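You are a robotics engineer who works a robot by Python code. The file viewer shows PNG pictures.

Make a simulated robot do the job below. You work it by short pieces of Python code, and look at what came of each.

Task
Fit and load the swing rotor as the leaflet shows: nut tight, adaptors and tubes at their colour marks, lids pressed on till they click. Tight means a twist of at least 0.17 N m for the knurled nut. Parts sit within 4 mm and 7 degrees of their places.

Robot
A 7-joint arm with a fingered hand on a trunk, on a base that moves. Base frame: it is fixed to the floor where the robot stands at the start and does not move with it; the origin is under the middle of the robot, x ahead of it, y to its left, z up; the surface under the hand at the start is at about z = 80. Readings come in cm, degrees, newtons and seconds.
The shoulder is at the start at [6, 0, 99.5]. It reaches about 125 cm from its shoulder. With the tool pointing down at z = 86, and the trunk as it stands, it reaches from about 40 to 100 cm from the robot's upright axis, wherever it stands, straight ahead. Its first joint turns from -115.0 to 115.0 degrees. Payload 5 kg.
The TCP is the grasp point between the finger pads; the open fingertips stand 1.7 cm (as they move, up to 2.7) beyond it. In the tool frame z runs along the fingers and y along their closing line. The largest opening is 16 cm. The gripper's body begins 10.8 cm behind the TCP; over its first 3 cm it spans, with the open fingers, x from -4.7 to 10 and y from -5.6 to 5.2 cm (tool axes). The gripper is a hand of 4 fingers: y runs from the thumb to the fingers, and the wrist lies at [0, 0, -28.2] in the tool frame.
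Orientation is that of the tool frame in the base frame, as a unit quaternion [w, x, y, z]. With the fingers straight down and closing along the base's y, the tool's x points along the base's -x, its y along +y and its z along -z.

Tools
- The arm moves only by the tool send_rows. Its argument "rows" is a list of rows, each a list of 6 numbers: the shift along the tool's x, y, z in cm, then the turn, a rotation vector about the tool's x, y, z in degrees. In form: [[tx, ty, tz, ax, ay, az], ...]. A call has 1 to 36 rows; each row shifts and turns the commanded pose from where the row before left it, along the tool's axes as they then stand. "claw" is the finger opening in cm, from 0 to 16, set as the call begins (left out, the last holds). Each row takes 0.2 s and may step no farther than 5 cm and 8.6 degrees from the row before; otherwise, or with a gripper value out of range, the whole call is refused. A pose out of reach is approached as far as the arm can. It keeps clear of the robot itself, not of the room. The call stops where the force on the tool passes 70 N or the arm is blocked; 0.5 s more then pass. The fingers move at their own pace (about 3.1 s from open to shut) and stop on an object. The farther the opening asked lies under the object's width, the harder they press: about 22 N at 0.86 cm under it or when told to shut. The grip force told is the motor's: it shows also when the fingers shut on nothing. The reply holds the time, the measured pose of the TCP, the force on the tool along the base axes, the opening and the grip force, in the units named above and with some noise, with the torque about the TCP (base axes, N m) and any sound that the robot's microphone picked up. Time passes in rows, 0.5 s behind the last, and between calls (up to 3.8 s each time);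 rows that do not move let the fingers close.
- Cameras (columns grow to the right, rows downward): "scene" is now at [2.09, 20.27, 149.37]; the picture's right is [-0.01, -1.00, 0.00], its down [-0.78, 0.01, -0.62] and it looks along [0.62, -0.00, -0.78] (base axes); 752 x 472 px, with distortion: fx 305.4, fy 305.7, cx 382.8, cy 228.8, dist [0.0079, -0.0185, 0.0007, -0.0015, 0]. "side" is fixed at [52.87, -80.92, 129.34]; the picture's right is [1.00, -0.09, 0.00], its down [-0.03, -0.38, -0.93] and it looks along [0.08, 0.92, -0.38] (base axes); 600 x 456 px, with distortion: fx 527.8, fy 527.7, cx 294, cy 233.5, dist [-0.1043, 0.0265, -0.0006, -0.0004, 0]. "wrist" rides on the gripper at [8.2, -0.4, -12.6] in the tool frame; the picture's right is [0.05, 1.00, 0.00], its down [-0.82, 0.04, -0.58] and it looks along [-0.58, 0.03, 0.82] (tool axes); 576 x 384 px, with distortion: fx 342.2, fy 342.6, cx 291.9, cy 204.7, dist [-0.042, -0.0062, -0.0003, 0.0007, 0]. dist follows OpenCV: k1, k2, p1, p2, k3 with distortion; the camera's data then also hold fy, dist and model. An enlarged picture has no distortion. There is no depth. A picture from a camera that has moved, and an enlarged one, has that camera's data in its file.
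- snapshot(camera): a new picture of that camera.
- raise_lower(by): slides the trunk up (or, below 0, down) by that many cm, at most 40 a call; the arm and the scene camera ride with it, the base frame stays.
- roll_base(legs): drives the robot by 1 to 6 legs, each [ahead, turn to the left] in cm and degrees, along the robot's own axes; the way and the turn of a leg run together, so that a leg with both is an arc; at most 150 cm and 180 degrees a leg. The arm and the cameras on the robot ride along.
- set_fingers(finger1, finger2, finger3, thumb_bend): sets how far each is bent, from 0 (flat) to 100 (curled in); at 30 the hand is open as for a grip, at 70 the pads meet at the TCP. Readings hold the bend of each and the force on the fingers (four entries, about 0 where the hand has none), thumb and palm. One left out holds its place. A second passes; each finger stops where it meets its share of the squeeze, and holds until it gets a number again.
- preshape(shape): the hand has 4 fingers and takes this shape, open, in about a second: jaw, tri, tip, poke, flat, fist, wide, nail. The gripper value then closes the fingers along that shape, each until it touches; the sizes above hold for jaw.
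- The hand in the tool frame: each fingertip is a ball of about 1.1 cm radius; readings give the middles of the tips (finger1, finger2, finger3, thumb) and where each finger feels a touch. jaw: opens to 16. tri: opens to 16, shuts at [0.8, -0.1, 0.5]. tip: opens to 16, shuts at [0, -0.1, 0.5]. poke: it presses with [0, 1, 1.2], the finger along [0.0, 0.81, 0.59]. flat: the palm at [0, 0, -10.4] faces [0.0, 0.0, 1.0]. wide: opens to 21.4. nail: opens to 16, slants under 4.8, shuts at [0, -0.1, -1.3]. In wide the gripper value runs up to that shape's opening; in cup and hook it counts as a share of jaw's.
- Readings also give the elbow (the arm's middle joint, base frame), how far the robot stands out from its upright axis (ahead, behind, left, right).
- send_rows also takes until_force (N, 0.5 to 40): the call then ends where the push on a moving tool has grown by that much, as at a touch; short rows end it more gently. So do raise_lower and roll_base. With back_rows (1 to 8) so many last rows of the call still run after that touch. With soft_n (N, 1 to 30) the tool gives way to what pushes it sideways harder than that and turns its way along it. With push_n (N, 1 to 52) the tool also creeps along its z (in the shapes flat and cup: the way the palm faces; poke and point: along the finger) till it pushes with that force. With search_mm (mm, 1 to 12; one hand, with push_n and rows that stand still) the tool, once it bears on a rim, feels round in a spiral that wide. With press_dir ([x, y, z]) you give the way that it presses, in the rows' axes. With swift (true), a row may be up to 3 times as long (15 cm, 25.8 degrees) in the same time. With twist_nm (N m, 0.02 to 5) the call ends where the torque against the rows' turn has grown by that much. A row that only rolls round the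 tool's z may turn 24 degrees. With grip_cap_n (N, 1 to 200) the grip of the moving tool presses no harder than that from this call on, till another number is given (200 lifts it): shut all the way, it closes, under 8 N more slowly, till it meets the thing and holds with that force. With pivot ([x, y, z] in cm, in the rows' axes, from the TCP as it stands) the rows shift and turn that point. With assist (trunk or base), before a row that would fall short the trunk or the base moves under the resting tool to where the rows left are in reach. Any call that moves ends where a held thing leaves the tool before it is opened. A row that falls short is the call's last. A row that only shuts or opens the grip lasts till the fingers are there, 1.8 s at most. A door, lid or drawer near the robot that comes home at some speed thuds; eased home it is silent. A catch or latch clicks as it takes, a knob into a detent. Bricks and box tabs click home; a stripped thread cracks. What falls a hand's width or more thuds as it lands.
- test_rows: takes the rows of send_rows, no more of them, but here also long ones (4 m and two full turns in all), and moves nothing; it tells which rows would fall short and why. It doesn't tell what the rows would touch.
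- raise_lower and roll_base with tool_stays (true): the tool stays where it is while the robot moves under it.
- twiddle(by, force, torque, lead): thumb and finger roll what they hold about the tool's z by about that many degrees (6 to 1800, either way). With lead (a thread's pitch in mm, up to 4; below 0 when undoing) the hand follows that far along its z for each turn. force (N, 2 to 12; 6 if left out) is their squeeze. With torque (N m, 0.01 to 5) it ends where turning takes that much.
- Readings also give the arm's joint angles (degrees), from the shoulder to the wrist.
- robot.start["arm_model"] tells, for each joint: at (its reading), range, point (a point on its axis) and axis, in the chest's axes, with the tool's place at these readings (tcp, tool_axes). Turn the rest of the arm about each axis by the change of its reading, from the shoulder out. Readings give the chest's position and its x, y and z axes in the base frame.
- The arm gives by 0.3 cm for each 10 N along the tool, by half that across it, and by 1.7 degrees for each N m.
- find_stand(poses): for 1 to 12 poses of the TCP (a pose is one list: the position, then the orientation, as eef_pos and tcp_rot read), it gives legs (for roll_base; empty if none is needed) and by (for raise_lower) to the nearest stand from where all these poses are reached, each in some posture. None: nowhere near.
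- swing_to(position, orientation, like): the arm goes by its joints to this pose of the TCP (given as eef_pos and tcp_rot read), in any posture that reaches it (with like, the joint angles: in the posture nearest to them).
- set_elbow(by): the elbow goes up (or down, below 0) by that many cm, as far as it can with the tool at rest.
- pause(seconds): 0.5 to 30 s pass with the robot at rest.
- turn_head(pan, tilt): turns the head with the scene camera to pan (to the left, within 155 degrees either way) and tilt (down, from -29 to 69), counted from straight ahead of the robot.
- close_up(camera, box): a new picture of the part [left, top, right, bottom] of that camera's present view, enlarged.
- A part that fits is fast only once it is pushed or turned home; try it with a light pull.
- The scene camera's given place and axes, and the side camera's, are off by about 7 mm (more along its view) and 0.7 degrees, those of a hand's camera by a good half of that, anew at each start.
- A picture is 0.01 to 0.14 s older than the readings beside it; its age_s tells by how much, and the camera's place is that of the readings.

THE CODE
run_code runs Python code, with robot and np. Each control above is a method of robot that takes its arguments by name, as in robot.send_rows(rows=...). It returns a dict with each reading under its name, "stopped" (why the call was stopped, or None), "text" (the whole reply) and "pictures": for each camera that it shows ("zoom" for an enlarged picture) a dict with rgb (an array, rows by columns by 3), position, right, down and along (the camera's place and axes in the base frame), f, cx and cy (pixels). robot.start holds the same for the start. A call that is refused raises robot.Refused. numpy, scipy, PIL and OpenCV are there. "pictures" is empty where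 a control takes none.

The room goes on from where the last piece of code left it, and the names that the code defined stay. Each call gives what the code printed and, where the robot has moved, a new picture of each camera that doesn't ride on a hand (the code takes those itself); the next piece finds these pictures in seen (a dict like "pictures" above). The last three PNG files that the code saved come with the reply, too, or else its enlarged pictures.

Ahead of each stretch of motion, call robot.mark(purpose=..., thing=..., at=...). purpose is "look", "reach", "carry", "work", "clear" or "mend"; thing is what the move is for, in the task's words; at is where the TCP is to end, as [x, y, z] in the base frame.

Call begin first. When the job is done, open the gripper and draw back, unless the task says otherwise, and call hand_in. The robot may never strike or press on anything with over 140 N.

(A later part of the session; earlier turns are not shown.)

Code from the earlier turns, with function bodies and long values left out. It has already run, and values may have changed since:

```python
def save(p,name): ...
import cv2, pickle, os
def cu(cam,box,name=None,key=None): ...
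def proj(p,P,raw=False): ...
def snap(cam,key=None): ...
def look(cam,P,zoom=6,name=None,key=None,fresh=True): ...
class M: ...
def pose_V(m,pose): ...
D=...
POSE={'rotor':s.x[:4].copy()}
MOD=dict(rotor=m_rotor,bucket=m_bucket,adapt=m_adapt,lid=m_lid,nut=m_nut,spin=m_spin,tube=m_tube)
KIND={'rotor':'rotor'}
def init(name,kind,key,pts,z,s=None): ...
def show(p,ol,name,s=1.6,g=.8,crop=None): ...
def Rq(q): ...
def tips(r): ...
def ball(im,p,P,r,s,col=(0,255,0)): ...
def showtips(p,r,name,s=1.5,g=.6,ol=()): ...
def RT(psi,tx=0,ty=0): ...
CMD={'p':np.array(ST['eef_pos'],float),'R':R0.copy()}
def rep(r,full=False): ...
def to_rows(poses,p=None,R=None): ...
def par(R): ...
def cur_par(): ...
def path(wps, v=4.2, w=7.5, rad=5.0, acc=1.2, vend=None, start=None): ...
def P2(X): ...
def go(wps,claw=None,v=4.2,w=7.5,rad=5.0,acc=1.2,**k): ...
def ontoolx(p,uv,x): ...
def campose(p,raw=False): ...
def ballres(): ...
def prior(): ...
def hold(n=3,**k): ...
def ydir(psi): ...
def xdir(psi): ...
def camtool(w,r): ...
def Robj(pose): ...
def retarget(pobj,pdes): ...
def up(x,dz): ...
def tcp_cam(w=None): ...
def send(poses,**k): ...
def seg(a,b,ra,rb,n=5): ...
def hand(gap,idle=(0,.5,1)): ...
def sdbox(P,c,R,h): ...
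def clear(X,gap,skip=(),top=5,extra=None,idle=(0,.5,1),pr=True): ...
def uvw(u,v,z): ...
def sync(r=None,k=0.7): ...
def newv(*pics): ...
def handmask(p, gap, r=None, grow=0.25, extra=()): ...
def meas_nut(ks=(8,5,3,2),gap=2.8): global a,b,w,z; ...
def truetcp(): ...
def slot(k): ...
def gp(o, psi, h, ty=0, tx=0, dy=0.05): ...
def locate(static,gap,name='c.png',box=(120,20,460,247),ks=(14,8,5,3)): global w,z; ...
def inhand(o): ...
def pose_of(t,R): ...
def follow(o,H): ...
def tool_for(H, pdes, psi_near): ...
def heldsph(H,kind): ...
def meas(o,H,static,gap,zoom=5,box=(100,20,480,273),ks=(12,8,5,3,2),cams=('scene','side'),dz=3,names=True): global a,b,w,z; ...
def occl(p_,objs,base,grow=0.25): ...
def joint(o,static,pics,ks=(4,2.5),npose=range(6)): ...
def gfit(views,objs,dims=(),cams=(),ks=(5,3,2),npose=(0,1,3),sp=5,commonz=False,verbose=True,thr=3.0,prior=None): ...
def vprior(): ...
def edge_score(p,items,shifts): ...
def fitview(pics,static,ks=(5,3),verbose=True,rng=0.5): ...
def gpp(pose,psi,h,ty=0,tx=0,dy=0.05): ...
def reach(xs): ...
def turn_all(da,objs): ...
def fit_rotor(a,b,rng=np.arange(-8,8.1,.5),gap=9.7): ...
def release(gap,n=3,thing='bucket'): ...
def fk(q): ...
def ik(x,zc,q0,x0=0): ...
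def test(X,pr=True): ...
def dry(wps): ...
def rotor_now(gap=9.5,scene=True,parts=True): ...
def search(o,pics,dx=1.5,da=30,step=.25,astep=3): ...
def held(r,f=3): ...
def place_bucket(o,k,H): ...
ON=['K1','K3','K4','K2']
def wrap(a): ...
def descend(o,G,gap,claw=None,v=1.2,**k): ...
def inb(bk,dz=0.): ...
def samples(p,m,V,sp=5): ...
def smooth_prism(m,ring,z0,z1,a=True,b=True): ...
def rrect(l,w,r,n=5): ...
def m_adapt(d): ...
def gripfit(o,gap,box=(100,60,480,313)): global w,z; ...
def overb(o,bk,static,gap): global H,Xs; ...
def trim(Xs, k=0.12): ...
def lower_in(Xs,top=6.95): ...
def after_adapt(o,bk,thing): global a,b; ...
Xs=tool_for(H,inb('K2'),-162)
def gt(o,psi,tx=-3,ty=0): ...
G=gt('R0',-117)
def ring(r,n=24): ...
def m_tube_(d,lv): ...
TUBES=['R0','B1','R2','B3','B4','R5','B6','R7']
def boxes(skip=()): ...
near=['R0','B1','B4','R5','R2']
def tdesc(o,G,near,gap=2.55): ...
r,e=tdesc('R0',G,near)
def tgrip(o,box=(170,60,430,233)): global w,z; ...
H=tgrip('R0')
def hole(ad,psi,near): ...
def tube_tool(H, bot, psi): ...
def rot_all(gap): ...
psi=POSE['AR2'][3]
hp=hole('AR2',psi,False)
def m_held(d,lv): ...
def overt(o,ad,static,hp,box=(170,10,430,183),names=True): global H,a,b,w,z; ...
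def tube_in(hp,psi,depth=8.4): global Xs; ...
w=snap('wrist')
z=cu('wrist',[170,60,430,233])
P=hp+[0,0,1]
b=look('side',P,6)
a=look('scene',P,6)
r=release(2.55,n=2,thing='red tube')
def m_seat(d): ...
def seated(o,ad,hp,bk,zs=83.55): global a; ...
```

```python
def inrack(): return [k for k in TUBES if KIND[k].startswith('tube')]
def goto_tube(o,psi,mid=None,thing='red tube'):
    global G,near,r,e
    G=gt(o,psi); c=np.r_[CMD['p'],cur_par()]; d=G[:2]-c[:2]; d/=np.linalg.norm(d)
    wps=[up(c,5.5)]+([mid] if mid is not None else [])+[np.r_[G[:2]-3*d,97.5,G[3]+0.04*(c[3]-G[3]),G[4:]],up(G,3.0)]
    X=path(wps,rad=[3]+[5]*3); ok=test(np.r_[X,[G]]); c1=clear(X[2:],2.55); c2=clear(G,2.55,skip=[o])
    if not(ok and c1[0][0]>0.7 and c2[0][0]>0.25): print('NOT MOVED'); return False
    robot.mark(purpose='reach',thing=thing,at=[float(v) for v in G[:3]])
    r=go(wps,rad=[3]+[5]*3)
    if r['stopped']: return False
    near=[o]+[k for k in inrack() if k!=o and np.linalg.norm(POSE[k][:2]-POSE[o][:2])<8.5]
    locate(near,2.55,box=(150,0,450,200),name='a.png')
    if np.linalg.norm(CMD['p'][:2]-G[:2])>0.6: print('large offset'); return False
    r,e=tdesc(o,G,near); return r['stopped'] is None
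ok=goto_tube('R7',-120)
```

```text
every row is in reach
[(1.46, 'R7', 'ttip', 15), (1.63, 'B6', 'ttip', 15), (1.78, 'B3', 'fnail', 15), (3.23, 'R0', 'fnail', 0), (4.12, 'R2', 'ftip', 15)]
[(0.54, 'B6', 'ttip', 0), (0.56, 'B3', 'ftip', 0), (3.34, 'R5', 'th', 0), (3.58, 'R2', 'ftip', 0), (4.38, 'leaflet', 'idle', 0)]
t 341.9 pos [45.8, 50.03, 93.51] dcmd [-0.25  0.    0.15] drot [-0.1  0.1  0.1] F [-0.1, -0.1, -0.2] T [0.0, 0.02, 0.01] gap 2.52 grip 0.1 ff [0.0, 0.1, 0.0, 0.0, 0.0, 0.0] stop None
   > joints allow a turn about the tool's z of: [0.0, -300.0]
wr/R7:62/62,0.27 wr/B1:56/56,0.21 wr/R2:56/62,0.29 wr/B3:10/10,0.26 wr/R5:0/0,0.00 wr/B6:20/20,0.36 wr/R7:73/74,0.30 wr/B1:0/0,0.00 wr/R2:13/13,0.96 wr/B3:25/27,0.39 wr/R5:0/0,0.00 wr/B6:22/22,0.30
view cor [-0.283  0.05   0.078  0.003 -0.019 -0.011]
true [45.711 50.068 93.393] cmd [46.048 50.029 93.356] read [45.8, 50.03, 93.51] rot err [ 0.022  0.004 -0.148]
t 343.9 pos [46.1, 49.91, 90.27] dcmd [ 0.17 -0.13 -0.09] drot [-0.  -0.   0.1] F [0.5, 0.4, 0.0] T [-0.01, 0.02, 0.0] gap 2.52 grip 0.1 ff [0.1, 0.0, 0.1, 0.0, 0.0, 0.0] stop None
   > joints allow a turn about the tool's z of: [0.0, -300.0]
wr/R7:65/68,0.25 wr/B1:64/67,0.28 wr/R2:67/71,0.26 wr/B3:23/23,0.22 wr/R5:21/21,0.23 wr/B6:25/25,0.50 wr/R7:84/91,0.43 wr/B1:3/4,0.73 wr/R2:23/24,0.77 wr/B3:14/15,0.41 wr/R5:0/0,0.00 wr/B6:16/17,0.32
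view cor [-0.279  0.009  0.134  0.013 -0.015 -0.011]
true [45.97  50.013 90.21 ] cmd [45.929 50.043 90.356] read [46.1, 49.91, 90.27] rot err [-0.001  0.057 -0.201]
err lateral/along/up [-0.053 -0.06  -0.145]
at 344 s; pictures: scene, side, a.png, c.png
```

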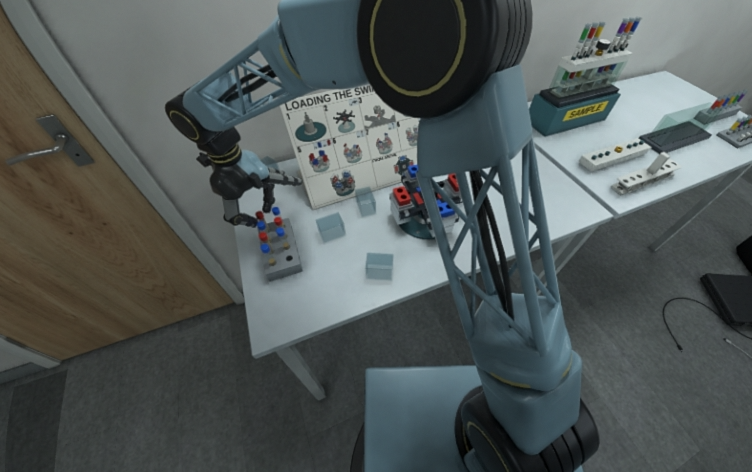

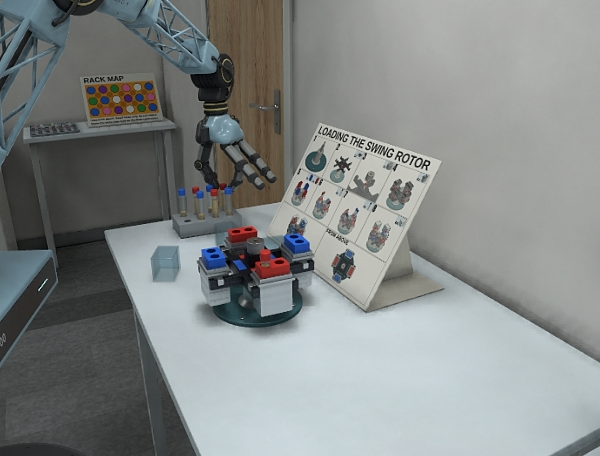

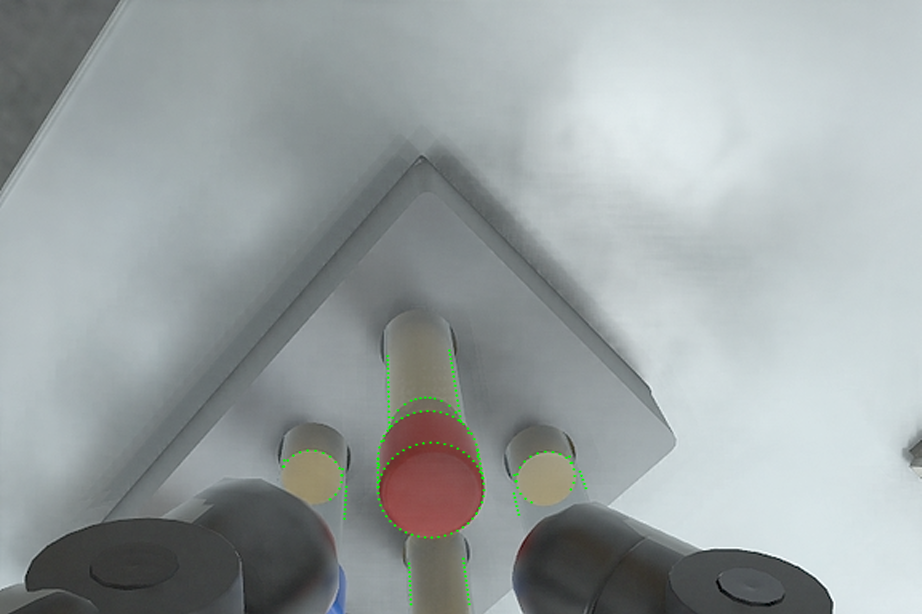

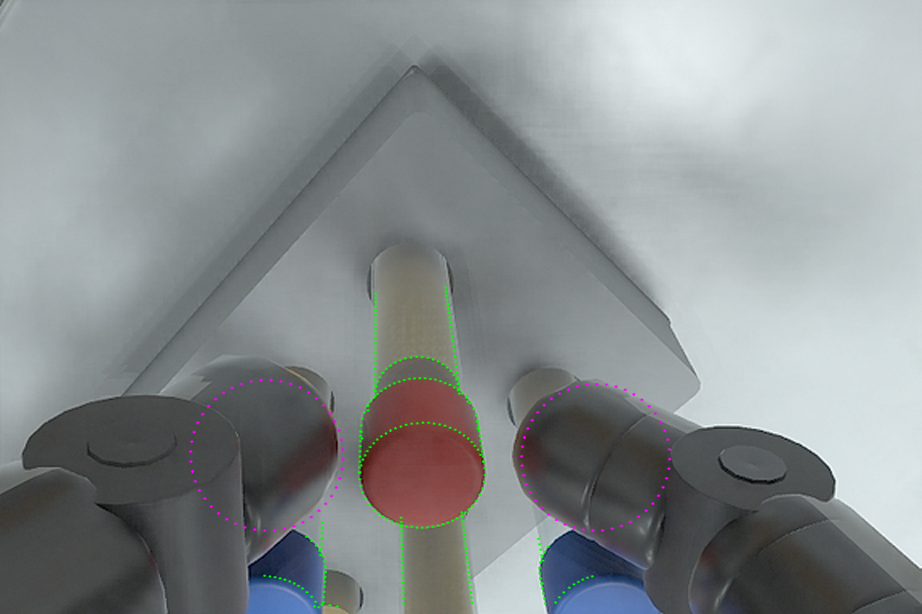

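```python
def carry_tube(o,ad,bk,psi_,near_,lift,thing='red tube',zc=106.2,via=None,tx=None):
    global H,hp,psi,r
    r=hold(2,claw=0.9,grip_cap_n=7)
    if not held(r): print('not held'); return False
    H=tgrip(o); pics=rotor_now(1.9)
    gfit([(p_,[ad]) for p_ in pics],[ad],ks=(3,2.5),npose=(0,1,3))
    psi=psi_; hp=hole(ad,psi,near_); Xh=tube_tool(H,hp+[0,0,0.3],psi)
    return fly(o,ad,bk,Xh,lift,thing,zc,via)
def fly(o,ad,bk,Xh,lift,thing,zc=106.2,via=None):
    global r
    c=np.r_[CMD['p'],cur_par()]; d=Xh[:2]-c[:2]; L=np.linalg.norm(d); d/=L; da=Xh[3]-c[3]
    wps=[up(c,lift),np.r_[c[:2]+d*L*.3,zc,c[3]+da*.25,c[4:]] if via is None else via,np.r_[Xh[:2]-d*0.8,zc+.6,Xh[3]-.02*da,Xh[4:]],Xh]
    X=path(wps,v=4,acc=.8,rad=[3.5,5,3.5]); ok=test(np.r_[X,[up(Xh,-8.4)]])
    i0=int(np.argmax(X[:,2]>c[2]+4.5)); c1=clear(X[i0:],1.9,skip=[o,ad],extra=heldsph(H,'tube')); c2=clear(up(Xh,-8.4),2.6,skip=[o])
    if not(ok and c1[0][0]>0.5 and c2[0][0]>0.3): print('NOT MOVED'); return False
    robot.mark(purpose='carry',thing=thing,at=[float(v) for v in up(Xh,-8.4)[:3]])
    r=go(wps,v=4,acc=.8,rad=[3.5,5,3.5])
    if not held(r): return False
    overt(o,ad,[ad,bk,'rotor'],hp); return True
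POSE['K1'][:2]=POSE['AR2'][:2]
ok=carry_tube('R7','AR2','K1',-161.3,True,14)
```

```text
t 345.4 pos [46.1, 49.92, 90.27] dcmd [ 0.13 -0.09  0.06] drot [-0. -0.  0.] F [-0.1, 0.8, -0.8] T [0.01, -0.02, 0.0] gap 1.4 grip 7.0 ff [0.0, 6.1, 0.0, 0.1, 6.1, 0.0] stop None
   > mean force: [0.06, 0.13, -0.15]
   > touch: [-, [0.07, 0.9, 0.54], -, [-0.11, -0.97, 0.37]]
   > joints allow a turn about the tool's z of: [0.0, -300.0]
wr/R7:89/103,0.35
R7 [45.978 50.059 79.99   0.     0.     0.   ]
in hand [ 0.041 -0.547 10.204]
si/rotor:672/982,0.47 sc/rotor:638/1286,0.58
rotor [53.399  6.653 86.746 18.649 -0.028  0.032]
si/AR2:112/202,0.21 sc/AR2:63/194,0.30
AR2 [  56.014   -1.05    83.34  -161.4      0.       0.   ]
every row is in reach
[(0.62, 'R0', 'held', 19), (1.8, 'B6', 'held', 0), (1.92, 'K1', 'held', 19), (2.16, 'B3', 'held', 0), (3.23, 'rack', 'held', 0)]
[(0.6, 'AR2', 'ttip', 0), (1.32, 'R0', 'ttip', 0), (1.96, 'K1', 'tnail', 0), (2.08, 'nut', 'ttip', 0), (3.26, 'rotor', 'tnail', 0)]
t 350.4 pos [57.53, -0.63, 102.53] dcmd [0.36 0.04 0.25] drot [ 0.  -0.2  0.1] F [-0.8, -0.5, -0.2] T [-0.01, 0.0, 0.03] gap 1.4 grip 7.5 ff [0.0, 6.0, 0.1, 0.0, 6.0, 0.1] stop None
   > touch: [-, [0.01, 0.88, 0.6], -, [-0.13, -0.91, 0.39]]
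   > joints allow a turn about the tool's z of: [100.0, -180.0]
wr/AR2:46/64,0.38 wr/K1:184/196,0.95 wr/rotor:530/611,0.33 wr/AR2:101/142,0.45 wr/K1:385/442,1.38 wr/rotor:591/641,0.51
view cor [-0.041  0.199 -0.025 -0.035 -0.025 -0.059]
wr/R7:81/89,0.52 sc/R7:89/91,0.36 si/R7:64/64,0.59
R7 [ 57.583  -0.683  92.249 -41.3    -0.072  -0.267]
ball [57.577 -0.681 93.449] hole [57.204 -0.649 91.763] off [ 0.373 -0.032] tilt [-0.072 -0.267]
at 350 s; pictures: scene, side, b.png, c.png, a.png
```

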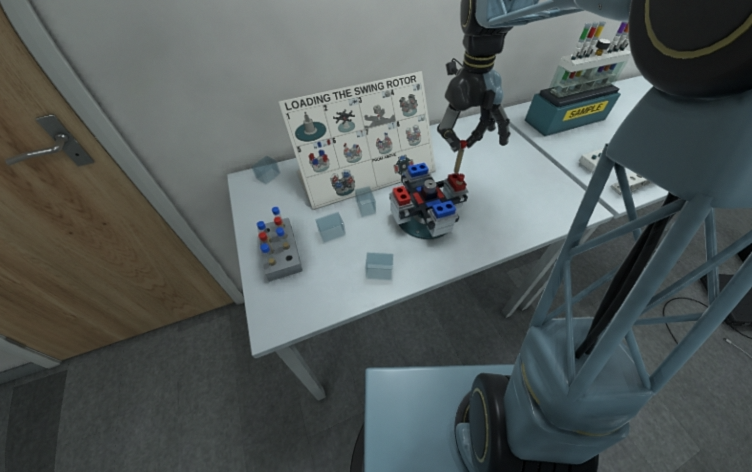

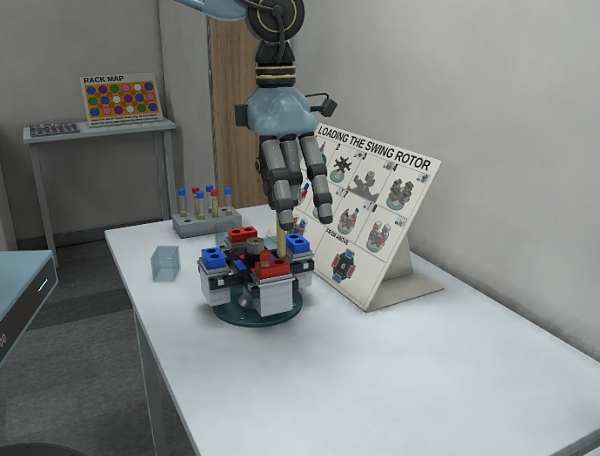

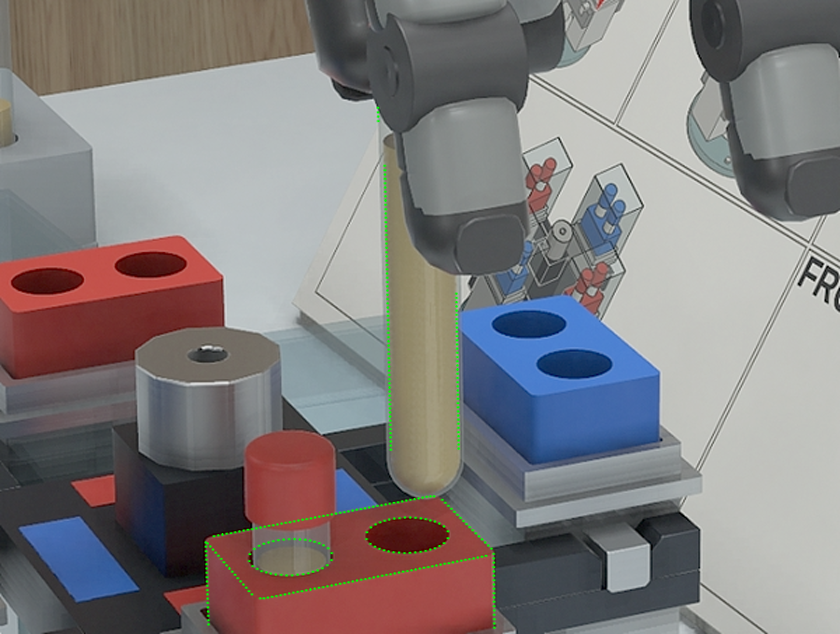

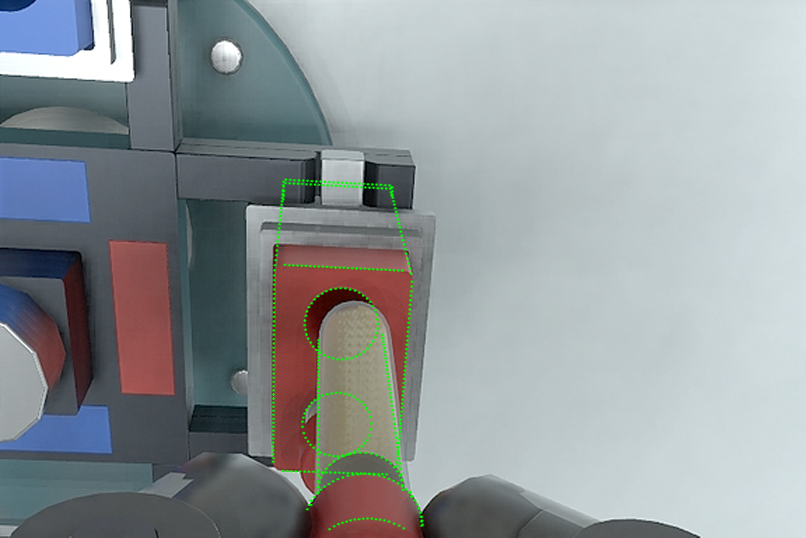

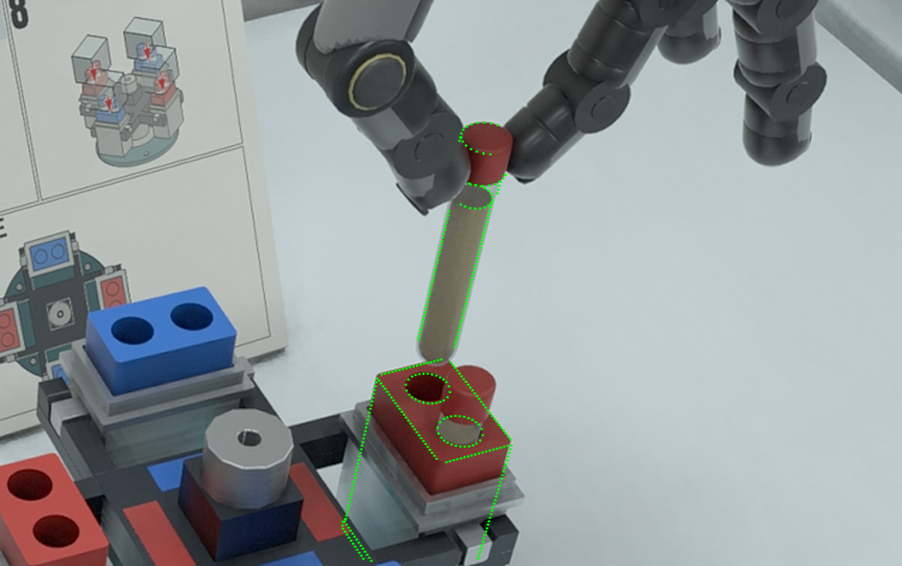

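```python
def finish_tube(o,ad,bk,thing):
    global r
    r=tube_in(hp,psi)
    top=CMD['p'][2]+(CMD['R']@H[0])[2]+D['t_h']; print('top now',top)
    if top>94.5: print('NOT DOWN'); return False
    r=release(2.55,n=2,thing=thing); seated(o,ad,hp,bk); return True
ok=finish_tube('R7','AR2','K1','red tube')
```

```text
t 354.9 pos [57.14, -0.75, 93.92] dcmd [-0.15 -0.07  0.05] drot [0.1 0.1 0.2] F [0.4, 0.8, 1.1] T [-0.02, 0.03, 0.01] gap 1.45 grip 6.8 ff [0.0, 7.0, 0.0, 0.0, 7.2, 0.0] stop stopped in row 14: the force on the tool changed by as much as was asked; the commanded pose now lies on the row's line, as far along as the tool got
   > touch: [-, [0.15, 0.88, 0.6], -, [0.01, -0.77, 0.43]]
   > joints allow a turn about the tool's z of: [100.0, -140.0]
   > stopped in row 14: the force on the tool changed by as much as was asked; the commanded pose now lies on the row's line, as far along as the tool got
left 0.253444587181761
top now 94.16610240784647
t 356.6 pos [57.15, -0.75, 93.9] dcmd [-0.14 -0.07  0.03] drot [0.1 0.1 0.2] F [0.1, 0.0, 0.5] T [0.01, -0.02, -0.04] gap 2.53 grip 0.1 ff [0.1, 0.0, 0.1, 0.0, 0.0, 0.1] stop None
   > mean force: [-0.02, -0.23, 0.67]
   > joints allow a turn about the tool's z of: [100.0, -140.0]
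wr/AR2:71/109,0.42 wr/K1:159/202,1.18 wr/rotor:535/669,0.36 wr/AR2:111/186,0.33 wr/K1:248/344,1.12 wr/rotor:453/545,0.41
view cor [-0.032  0.079  0.071 -0.013  0.008 -0.027]
true [57.246 -0.794 93.834] cmd [57.285 -0.681 93.866] read [57.15, -0.75, 93.9] rot err [ 0.21  -0.059 -0.178]
wr/R7:40/47,0.30 sc/R7:33/36,0.26
R7 [57.185 -0.627 83.643  0.     0.     0.   ]
top 94.19255644260654 off [-0.019  0.022]
at 357 s; pictures: scene, side, c.png, a.png
```

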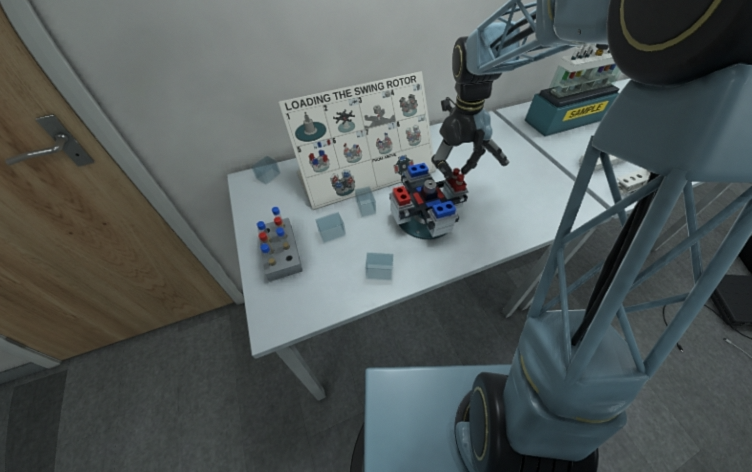

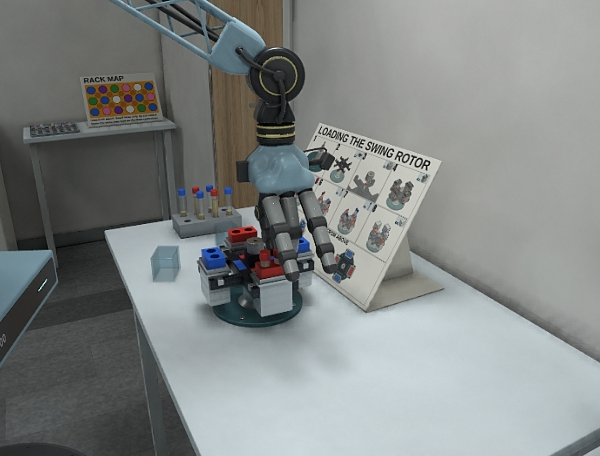

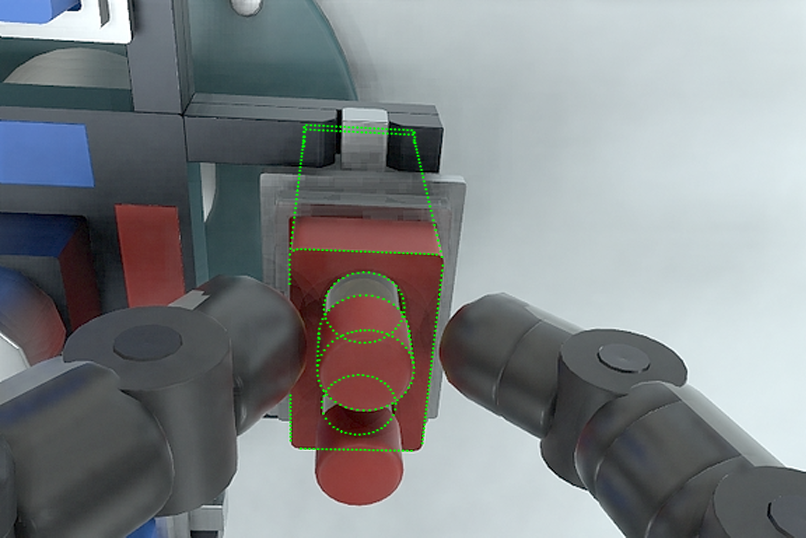

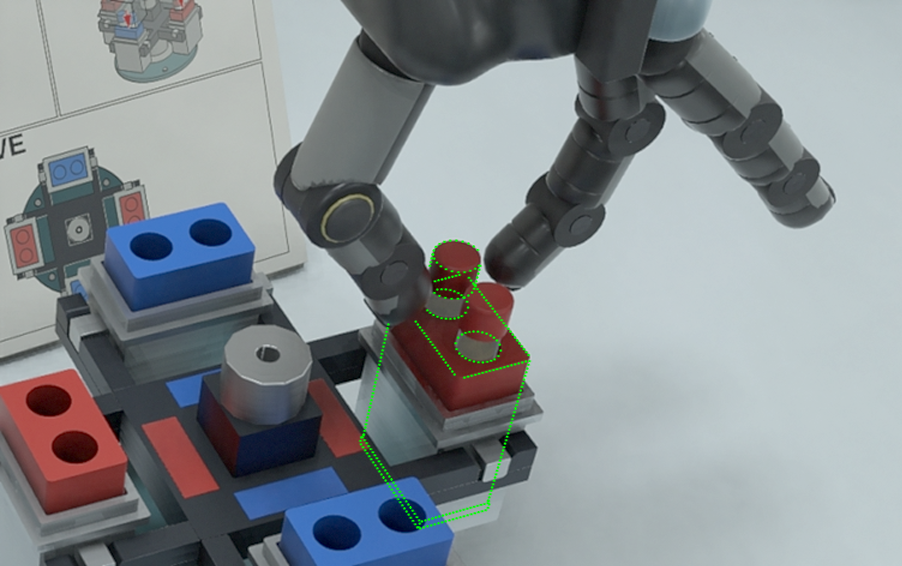

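```python
def carry_tube(o,ad,bk,psi_,near_,lift,thing='red tube',zc=106.2,via=None):
    global H,hp,psi,r
    r=hold(2,claw=0.9,grip_cap_n=7)
    if not held(r): print('not held'); return False
    H=tgrip(o); pics=rotor_now(1.9)
    gfit([(p_,[ad]) for p_ in pics],[ad],ks=(3,2.5),npose=(0,1,3))
    psi=psi_; hp=hole(ad,psi,near_); Xh=tube_tool(H,hp+[0,0,0.3],psi)
    CMD['p']=np.array(r['eef_pos'],float)
    return fly(o,ad,bk,Xh,lift,thing,zc,via)
pics=rotor_now(2.55); gfit([(p_,['K1']) for p_ in pics],['K1'],ks=(3,2.5),npose=(0,1,3))
ok=goto_tube('R5',-22.5)
```

```text
si/rotor:501/703,0.59 sc/rotor:860/1277,0.46
rotor [53.42   6.648 86.746 18.624 -0.028  0.032]
si/K1:236/265,0.28 sc/K1:247/351,0.47
K1 [  55.955   -1.026   82.944 -161.419    0.055    0.122]
every row is in reach
[(1.46, 'R5', 'ttip', 21), (1.59, 'B4', 'ttip', 21), (1.63, 'B1', 'ttip', 21), (1.83, 'B6', 'ftip', 21), (3.14, 'R7', 'fnail', 1)]
[(0.47, 'B1', 'ttip', 0), (0.47, 'B4', 'ttip', 0), (0.69, 'B6', 'ftip', 0), (3.49, 'R2', 'ttip', 0), (4.64, 'rack', 'tnail', 0)]
t 361.9 pos [39.04, 47.94, 93.35] dcmd [-0.17  0.17 -0.01] drot [ 0.  0. -0.] F [0.1, -0.7, -0.3] T [0.04, 0.04, -0.01] gap 2.5 grip 0.1 ff [0.1, 0.1, 0.0, 0.0, 0.0, 0.0] stop None
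   > joints allow a turn about the tool's z of: [70.0, -210.0]
wr/R5:63/63,0.30 wr/B1:0/0,0.00 wr/R2:59/59,0.56 wr/B3:54/54,0.32 wr/B4:64/66,0.26 wr/B6:32/32,0.36 wr/R5:76/76,0.33 wr/B1:0/0,0.00 wr/R2:4/4,0.91 wr/B3:0/0,0.00 wr/B4:75/82,0.33 wr/B6:30/36,0.42
view cor [-0.098 -0.158 -0.193  0.009  0.003 -0.022]
true [38.943 47.865 93.222] cmd [39.21  47.767 93.356] read [39.04, 47.94, 93.35] rot err [ 0.015 -0.05  -0.   ]
t 363.7 pos [39.4, 47.71, 90.46] dcmd [ 0.3 -0.1  0.1] drot [ 0.2 -0.  -0.1] F [1.4, 0.2, -0.1] T [0.03, 0.0, -0.03] gap 2.5 grip 0.1 ff [0.2, 0.0, 0.0, 0.1, 0.0, 0.1] stop None
   > joints allow a turn about the tool's z of: [60.0, -210.0]
wr/R5:65/67,0.31 wr/B1:16/16,0.83 wr/R2:71/71,0.57 wr/B3:64/64,0.37 wr/B4:69/73,0.41 wr/B6:47/47,0.43 wr/R5:83/88,0.33 wr/B1:9/9,0.89 wr/R2:23/24,0.85 wr/B3:1/1,0.00 wr/B4:107/116,0.40 wr/B6:36/45,0.84
view cor [-0.143 -0.231 -0.198  0.037  0.012 -0.046]
true [39.204 47.822 90.343] cmd [39.097 47.808 90.356] read [39.4, 47.71, 90.46] rot err [-0.056 -0.129 -0.004]
err lateral/along/up [ 0.026  0.049 -0.013]
at 364 s; pictures: scene, side, a.png, c.png
```

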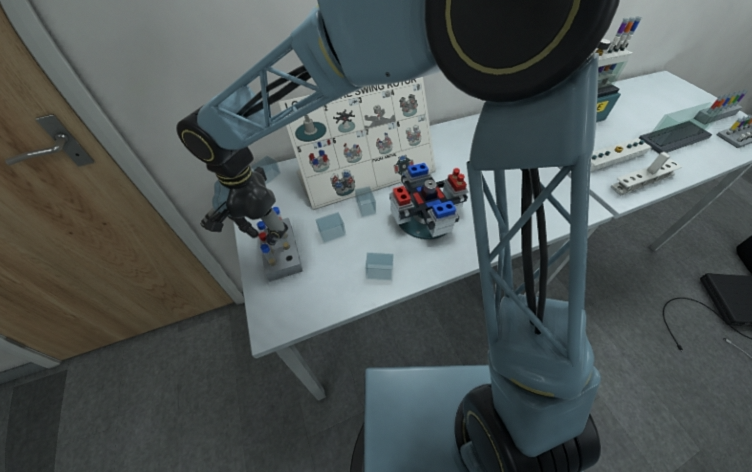

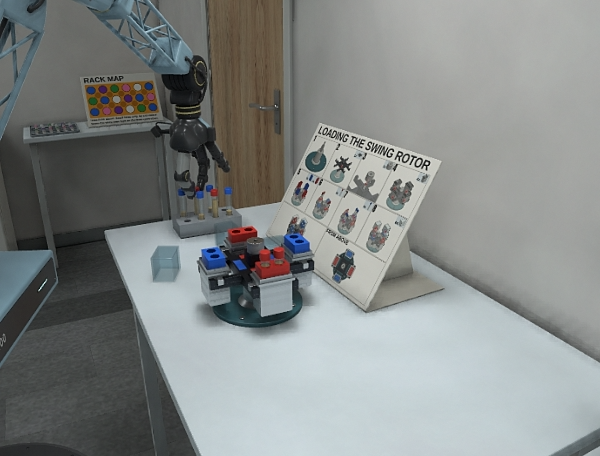

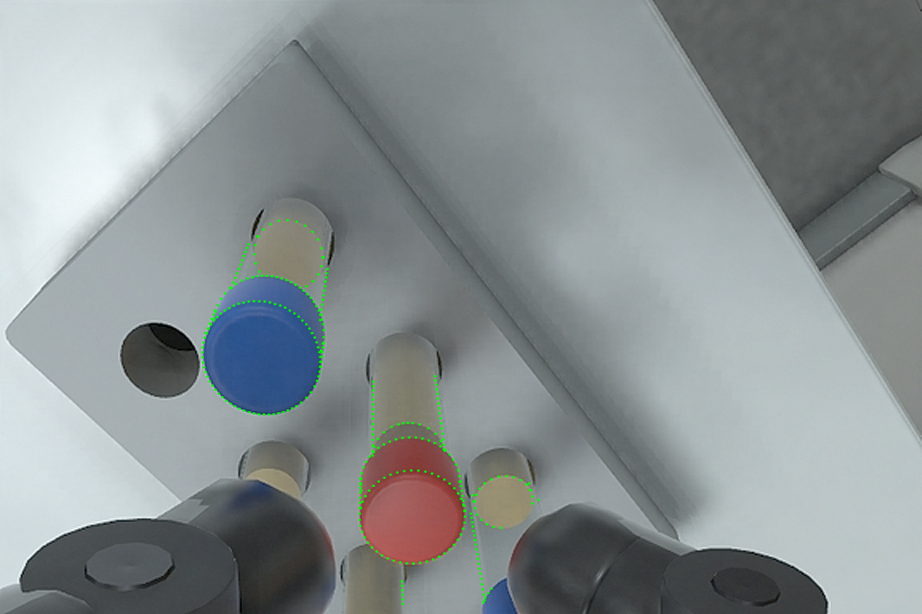

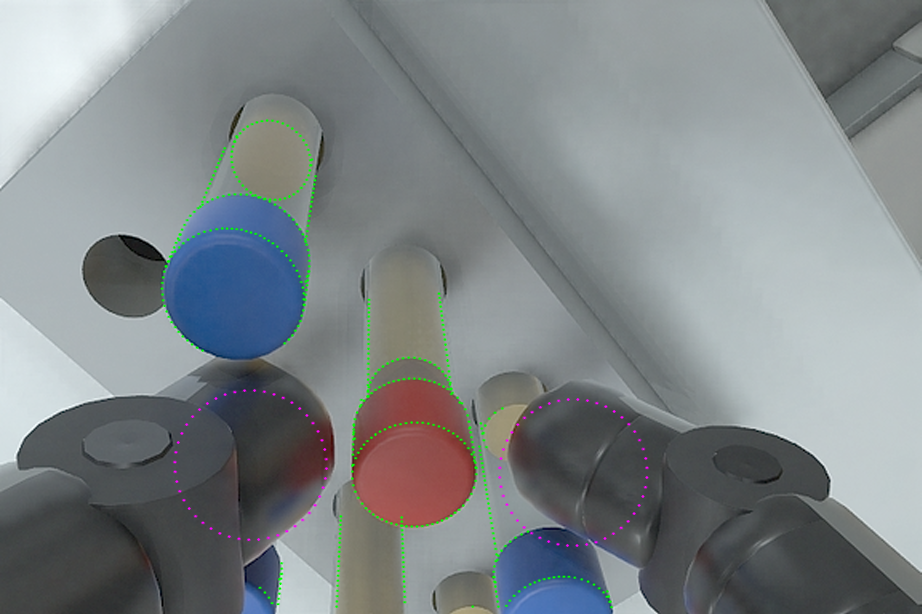

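```python
if ok and np.abs(e[:2]).max()<0.2: ok=carry_tube('R5','AR1','K3',18.6,False,14,zc=105.5)
```

```text
t 365.2 pos [39.38, 47.71, 90.47] dcmd [ 0.18 -0.11  0.13] drot [ 0.2 -0.  -0.1] F [-0.2, -0.1, -0.5] T [0.01, -0.01, -0.01] gap 1.45 grip 7.1 ff [0.0, 6.7, 0.0, 0.0, 6.7, 0.0] stop None
   > mean force: [-0.09, -0.14, 0.04]
   > touch: [-, [-0.07, 0.78, 0.5], -, [0.02, -0.98, 0.45]]
   > joints allow a turn about the tool's z of: [60.0, -210.0]
wr/R5:91/102,0.51
R5 [39.228 47.688 79.99   0.     0.     0.   ]
in hand [-0.09  -0.651 10.344]
si/rotor:656/982,0.59 sc/rotor:867/1286,0.50
rotor [53.422  6.66  86.746 18.617 -0.028  0.032]
si/AR1:124/173,0.32 sc/AR1:113/196,0.36
AR1 [51.046 14.304 83.334 18.702  0.     0.   ]
every row is in reach
[(1.61, 'B6', 'held', 0), (1.93, 'K3', 'held', 15), (2.0, 'B4', 'held', 0), (2.01, 'B1', 'held', 0), (3.02, 'rack', 'held', 0)]
[(0.68, 'AR1', 'ttip', 0), (2.04, 'K3', 'tnail', 0), (2.49, 'nut', 'ttip', 0), (3.28, 'rotor', 'tnail', 0), (3.68, 'spin', 'th', 0)]
t 369.4 pos [52.02, 14.98, 102.51] dcmd [-0.09  0.2   0.09] drot [ 0.2 -0.1  0.3] F [0.6, -0.4, -0.4] T [-0.01, -0.01, -0.02] gap 1.44 grip 6.7 ff [0.0, 6.3, 0.0, 0.1, 6.4, 0.0] stop None
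   > touch: [-, [-0.04, 0.76, 0.57], -, [-0.02, -0.99, 0.39]]
   > joints allow a turn about the tool's z of: [260.0, -50.0]
wr/AR1:82/84,0.15 wr/K3:186/201,0.58 wr/rotor:540/631,0.40 wr/AR1:179/189,0.29 wr/K3:416/464,0.72 wr/rotor:598/644,0.66
view cor [ 0.082  0.01  -0.093 -0.015 -0.008 -0.051]
wr/R5:78/81,0.29 sc/R5:96/98,0.40 si/R5:66/78,0.38
R5 [52.153 14.819 92.11  41.1   -0.652 -0.031]
ball [52.153 14.833 93.31 ] hole [52.235 14.707 91.756] off [-0.082  0.126] tilt [-0.652 -0.031]
at 369 s; pictures: scene, side, b.png, c.png, a.png
```

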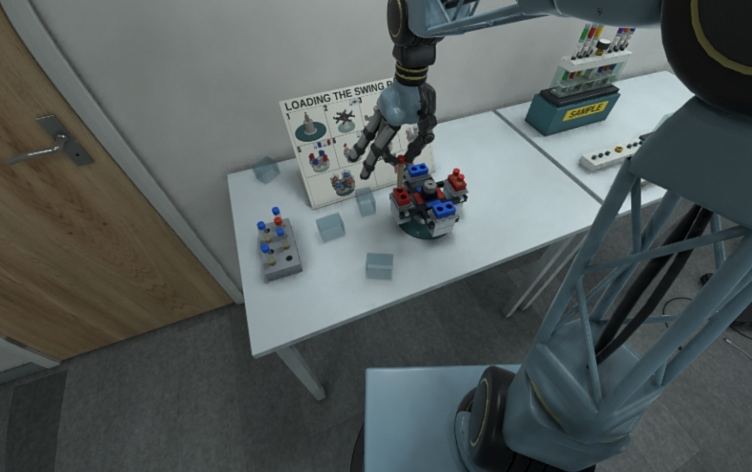

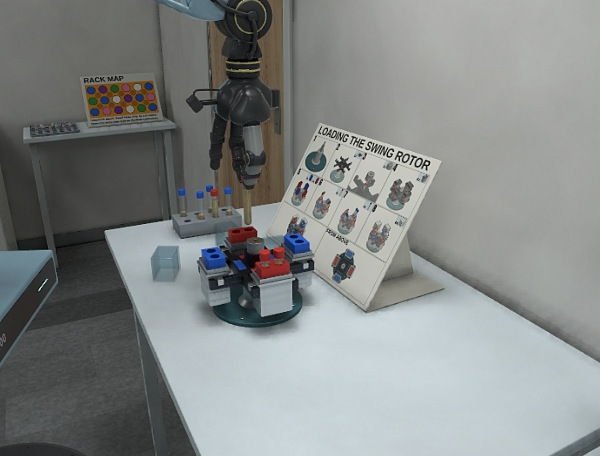

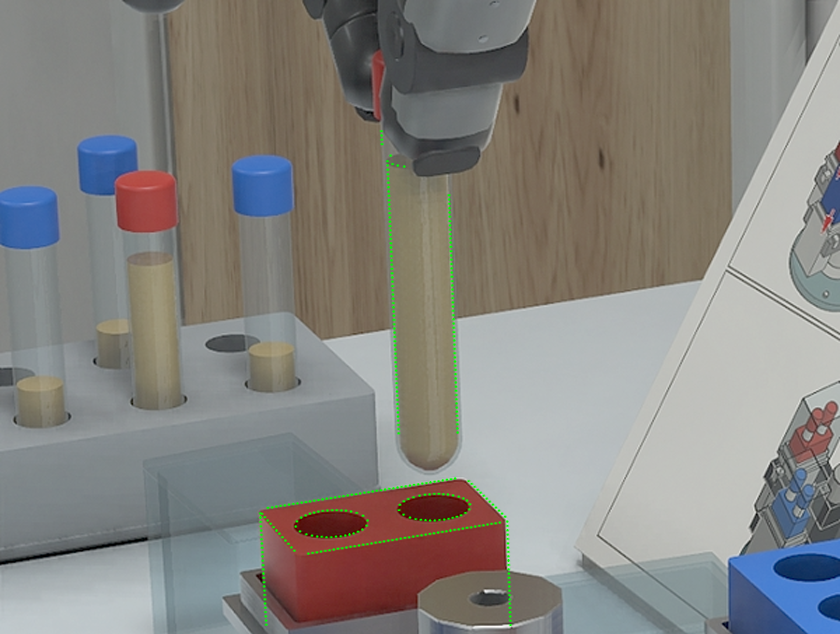

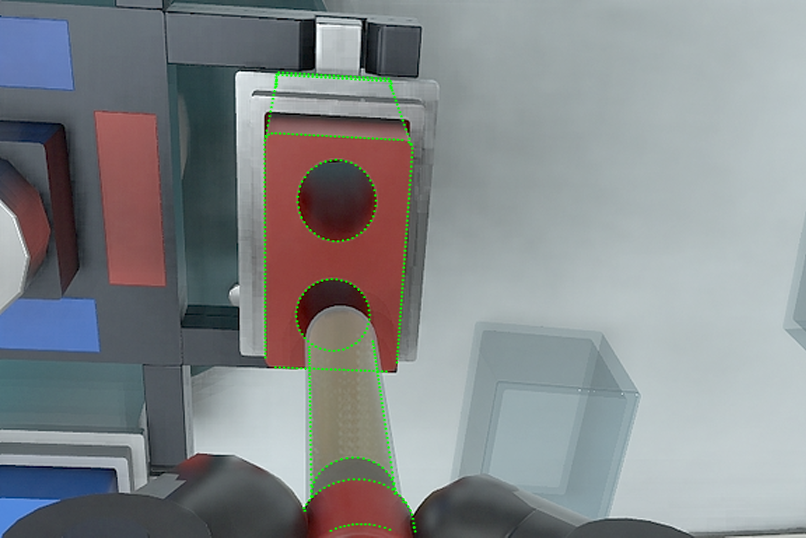

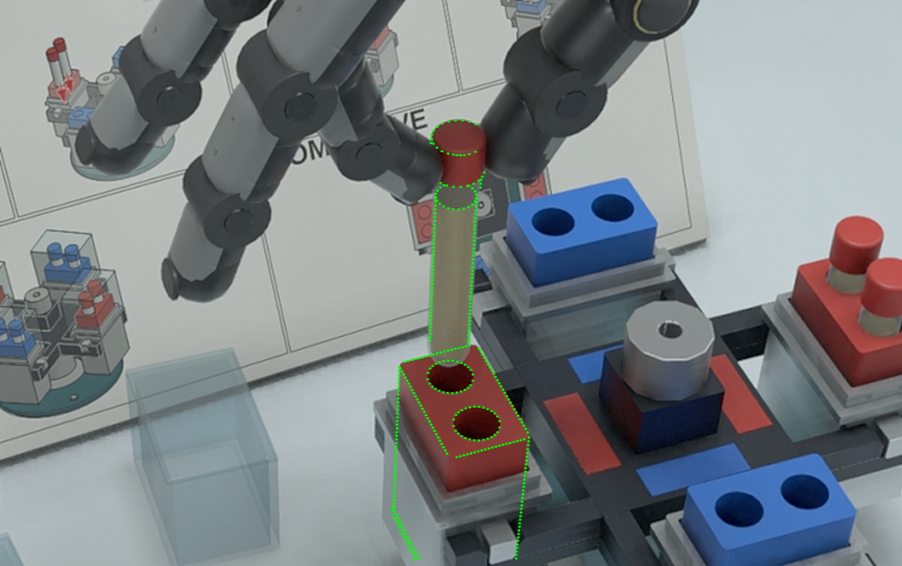

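```python
ok=finish_tube('R5','AR1','K3','red tube')
if ok and abs(POSE['R5'][2]-83.63)<0.15: ok=goto_tube('R2',-21)
```

```text
t 373.9 pos [52.08, 14.68, 93.85] dcmd [ 0.04 -0.18 -0.15] drot [-0.  -0.2  0.2] F [-0.4, -0.6, 1.4] T [0.0, 0.02, -0.05] gap 1.45 grip 7.3 ff [0.0, 6.6, 0.0, 0.1, 6.9, 0.0] stop stopped in row 14: the force on the tool changed by as much as was asked; the commanded pose now lies on the row's line, as far along as the tool got
   > touch: [-, [-0.05, 0.77, 0.69], -, [-0.11, -0.96, 0.33]]
   > joints allow a turn about the tool's z of: [270.0, -50.0]
   > stopped in row 14: the force on the tool changed by as much as was asked; the commanded pose now lies on the row's line, as far along as the tool got
left 0.23770574869362804
top now 94.1441141859558
t 375.6 pos [52.08, 14.67, 93.84] dcmd [ 0.04 -0.19 -0.16] drot [-0.  -0.2  0.2] F [-0.7, -0.2, 0.5] T [0.0, 0.04, 0.02] gap 2.47 grip 0.1 ff [0.1, 0.0, 0.1, 0.0, 0.0, 0.1] stop None
   > mean force: [-0.03, -0.24, 0.52]
   > joints allow a turn about the tool's z of: [270.0, -50.0]
wr/AR1:93/116,0.37 wr/K3:216/263,0.71 wr/rotor:592/697,0.44 wr/AR1:156/209,0.40 wr/K3:353/434,0.85 wr/rotor:341/427,0.50
view cor [ 0.053 -0.15  -0.082  0.011  0.022 -0.058]
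true [51.991 14.798 93.968] cmd [52.04  14.857 93.998] read [52.08, 14.67, 93.84] rot err [ 0.242  0.035 -0.27 ]
wr/R5:44/47,0.40 sc/R5:42/43,0.18
R5 [52.21  14.763 83.616  0.     0.     0.   ]
top 94.1662766433267 off [-0.025  0.056]
every row is in reach
[(1.46, 'R2', 'ttip', 10), (1.63, 'B1', 'ttip', 10), (1.79, 'B6', 'fnail', 10), (1.87, 'B3', 'ftip', 10), (2.87, 'R5', 'tnail', 0)]
[(0.53, 'B1', 'ttip', 0), (0.57, 'B6', 'ftip', 0), (0.75, 'B3', 'ftip', 0), (4.64, 'rack', 'tnail', 0), (5.9, 'B4', 'ttip', 0)]
t 378.6 pos [44.02, 45.15, 93.29] dcmd [ 0.07 -0.08 -0.07] drot [-0.1 -0.2  0. ] F [0.5, -0.4, 0.7] T [0.0, 0.02, 0.01] gap 2.44 grip 0.1 ff [0.1, 0.0, 0.0, 0.1, 0.1, 0.0] stop None
   > joints allow a turn about the tool's z of: [70.0, -200.0]
wr/R2:64/64,0.51 wr/B1:61/66,0.31 wr/B3:33/33,0.60 wr/B4:0/0,0.00 wr/B6:72/75,0.41 wr/R2:75/76,0.44 wr/B1:72/82,0.47 wr/B3:38/42,0.23 wr/B4:0/0,0.00 wr/B6:75/87,0.58
view cor [-0.101 -0.349 -0.129  0.027 -0.014  0.011]
true [43.898 45.21  93.147] cmd [43.952 45.232 93.356] read [44.02, 45.15, 93.29] rot err [ 0.054 -0.06  -0.206]
t 380.3 pos [43.97, 45.19, 90.58] dcmd [ 0.04 -0.03  0.22] drot [-0.1 -0.1  0. ] F [0.5, -0.2, -0.2] T [0.0, 0.03, 0.01] gap 2.44 grip 0.0 ff [0.1, 0.1, 0.1, 0.0, 0.0, 0.0] stop None
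   > joints allow a turn about the tool's z of: [60.0, -200.0]
wr/R2:67/68,0.58 wr/B1:65/73,0.35 wr/B3:50/50,0.46 wr/B4:0/0,0.00 wr/B6:66/77,0.29 wr/R2:83/88,0.87 wr/B1:102/118,0.32 wr/B3:47/47,0.48 wr/B4:0/0,0.00 wr/B6:99/118,0.50
view cor [-0.004 -0.158 -0.007  0.018  0.018 -0.034]
true [43.898 45.264 90.41 ] cmd [43.925 45.221 90.356] read [43.97, 45.19, 90.58] rot err [ 0.064 -0.048 -0.037]
err lateral/along/up [0.063 0.01  0.055]
at 380 s; pictures: scene, side, a.png, c.png
```

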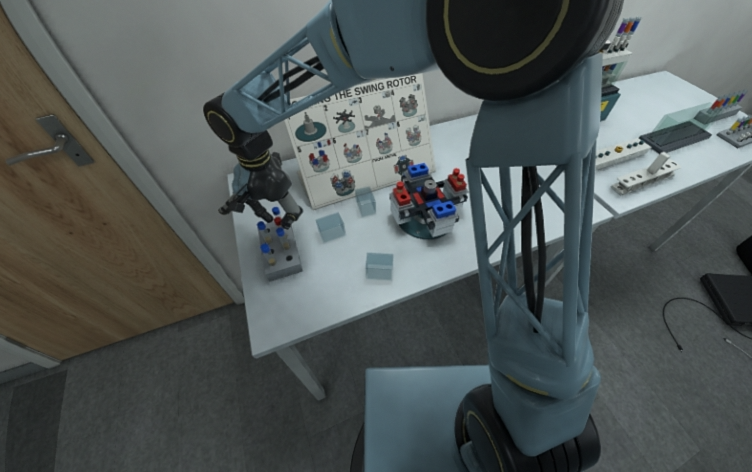

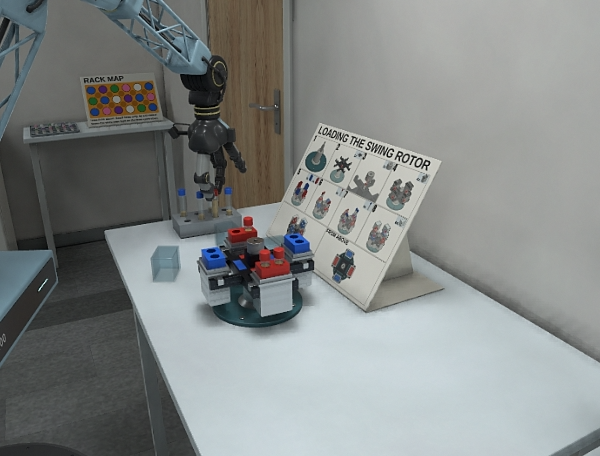

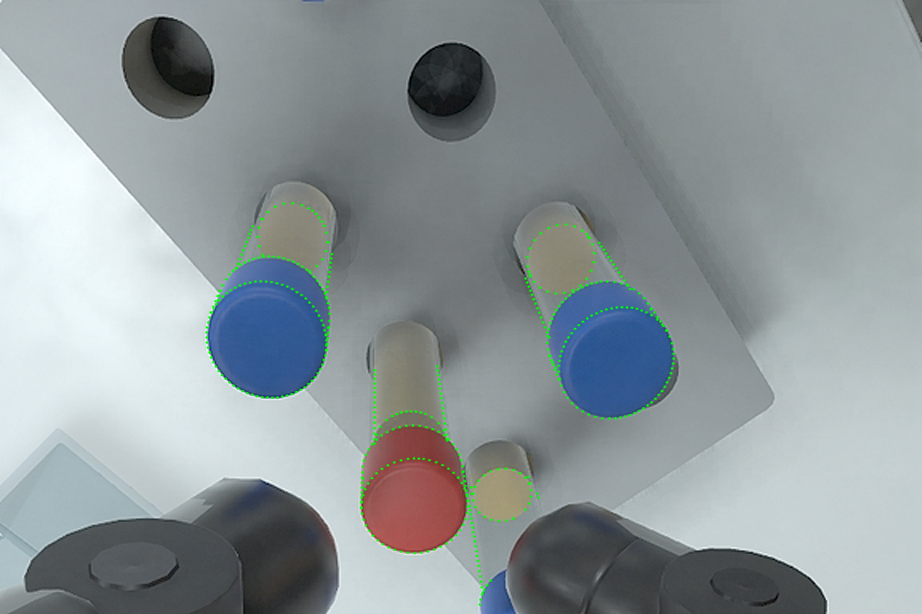

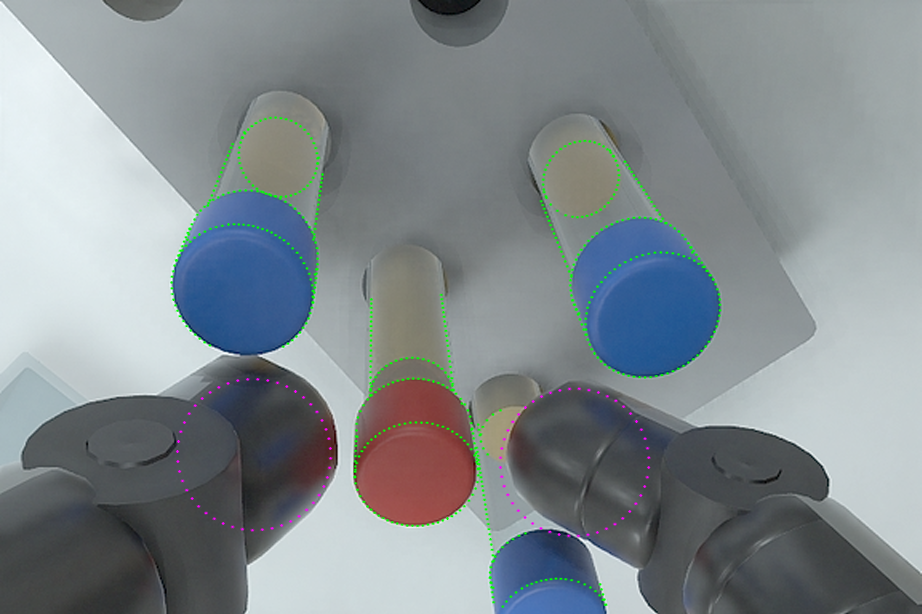

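```python
if ok and np.abs(e[:2]).max()<0.2: ok=carry_tube('R2','AR1','K3',18.6,True,9.5,zc=105.5)
```

```text
t 381.8 pos [43.96, 45.2, 90.59] dcmd [ 0.06 -0.06  0.18] drot [-0.1 -0.1  0. ] F [-0.2, -0.3, 0.2] T [-0.02, 0.02, 0.01] gap 1.46 grip 7.1 ff [0.1, 6.8, 0.0, 0.0, 6.6, 0.1] stop None
   > mean force: [-0.1, 0.04, 0.05]
   > touch: [-, [-0.2, 0.73, 0.57], -, [-0.09, -0.97, 0.34]]
   > joints allow a turn about the tool's z of: [60.0, -200.0]
wr/R2:97/104,0.41
R2 [43.96  45.138 79.99   0.     0.     0.   ]
in hand [-0.114 -0.64  10.421]
si/rotor:659/982,0.54 sc/rotor:864/1286,0.51
rotor [53.411  6.656 86.746 18.631 -0.028  0.032]
si/AR1:123/173,0.30 sc/AR1:105/196,0.35
AR1 [51.03  14.313 83.334 18.71   0.     0.   ]
every row is in reach
[(0.69, 'R5', 'held', 11), (1.72, 'B3', 'held', 0), (1.88, 'B1', 'held', 0), (1.93, 'K3', 'held', 13), (2.31, 'B6', 'held', 0)]
[(0.75, 'AR1', 'ttip', 0), (1.45, 'R5', 'ttip', 0), (2.12, 'K3', 'tnail', 0), (2.13, 'nut', 'ttip', 0), (3.31, 'rotor', 'tnail', 0)]
t 385.7 pos [49.82, 13.97, 102.5] dcmd [0.12 0.01 0.  ] drot [ 0.1 -0.  -0.2] F [-0.9, 0.2, -0.5] T [0.01, 0.04, -0.02] gap 1.45 grip 7.1 ff [0.0, 6.4, 0.1, 0.0, 6.3, 0.0] stop None
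   > touch: [-, [-0.06, 0.73, 0.71], -, [-0.09, -0.96, 0.37]]
   > joints allow a turn about the tool's z of: [260.0, -80.0]
wr/AR1:51/59,0.38 wr/K3:169/189,0.54 wr/rotor:527/613,0.40 wr/AR1:97/129,0.44 wr/K3:385/432,0.72 wr/rotor:612/660,0.53
view cor [ 0.079 -0.112 -0.232  0.011 -0.02  -0.058]
wr/R2:77/82,0.71 sc/R2:91/99,0.46 si/R2:83/86,0.59
R2 [49.858 14.112 92.106 39.6    0.915  0.364]
ball [49.866 14.093 93.306] hole [49.841 13.91  91.756] off [0.025 0.183] tilt [0.915 0.364]
at 386 s; pictures: scene, side, b.png, c.png, a.png
```

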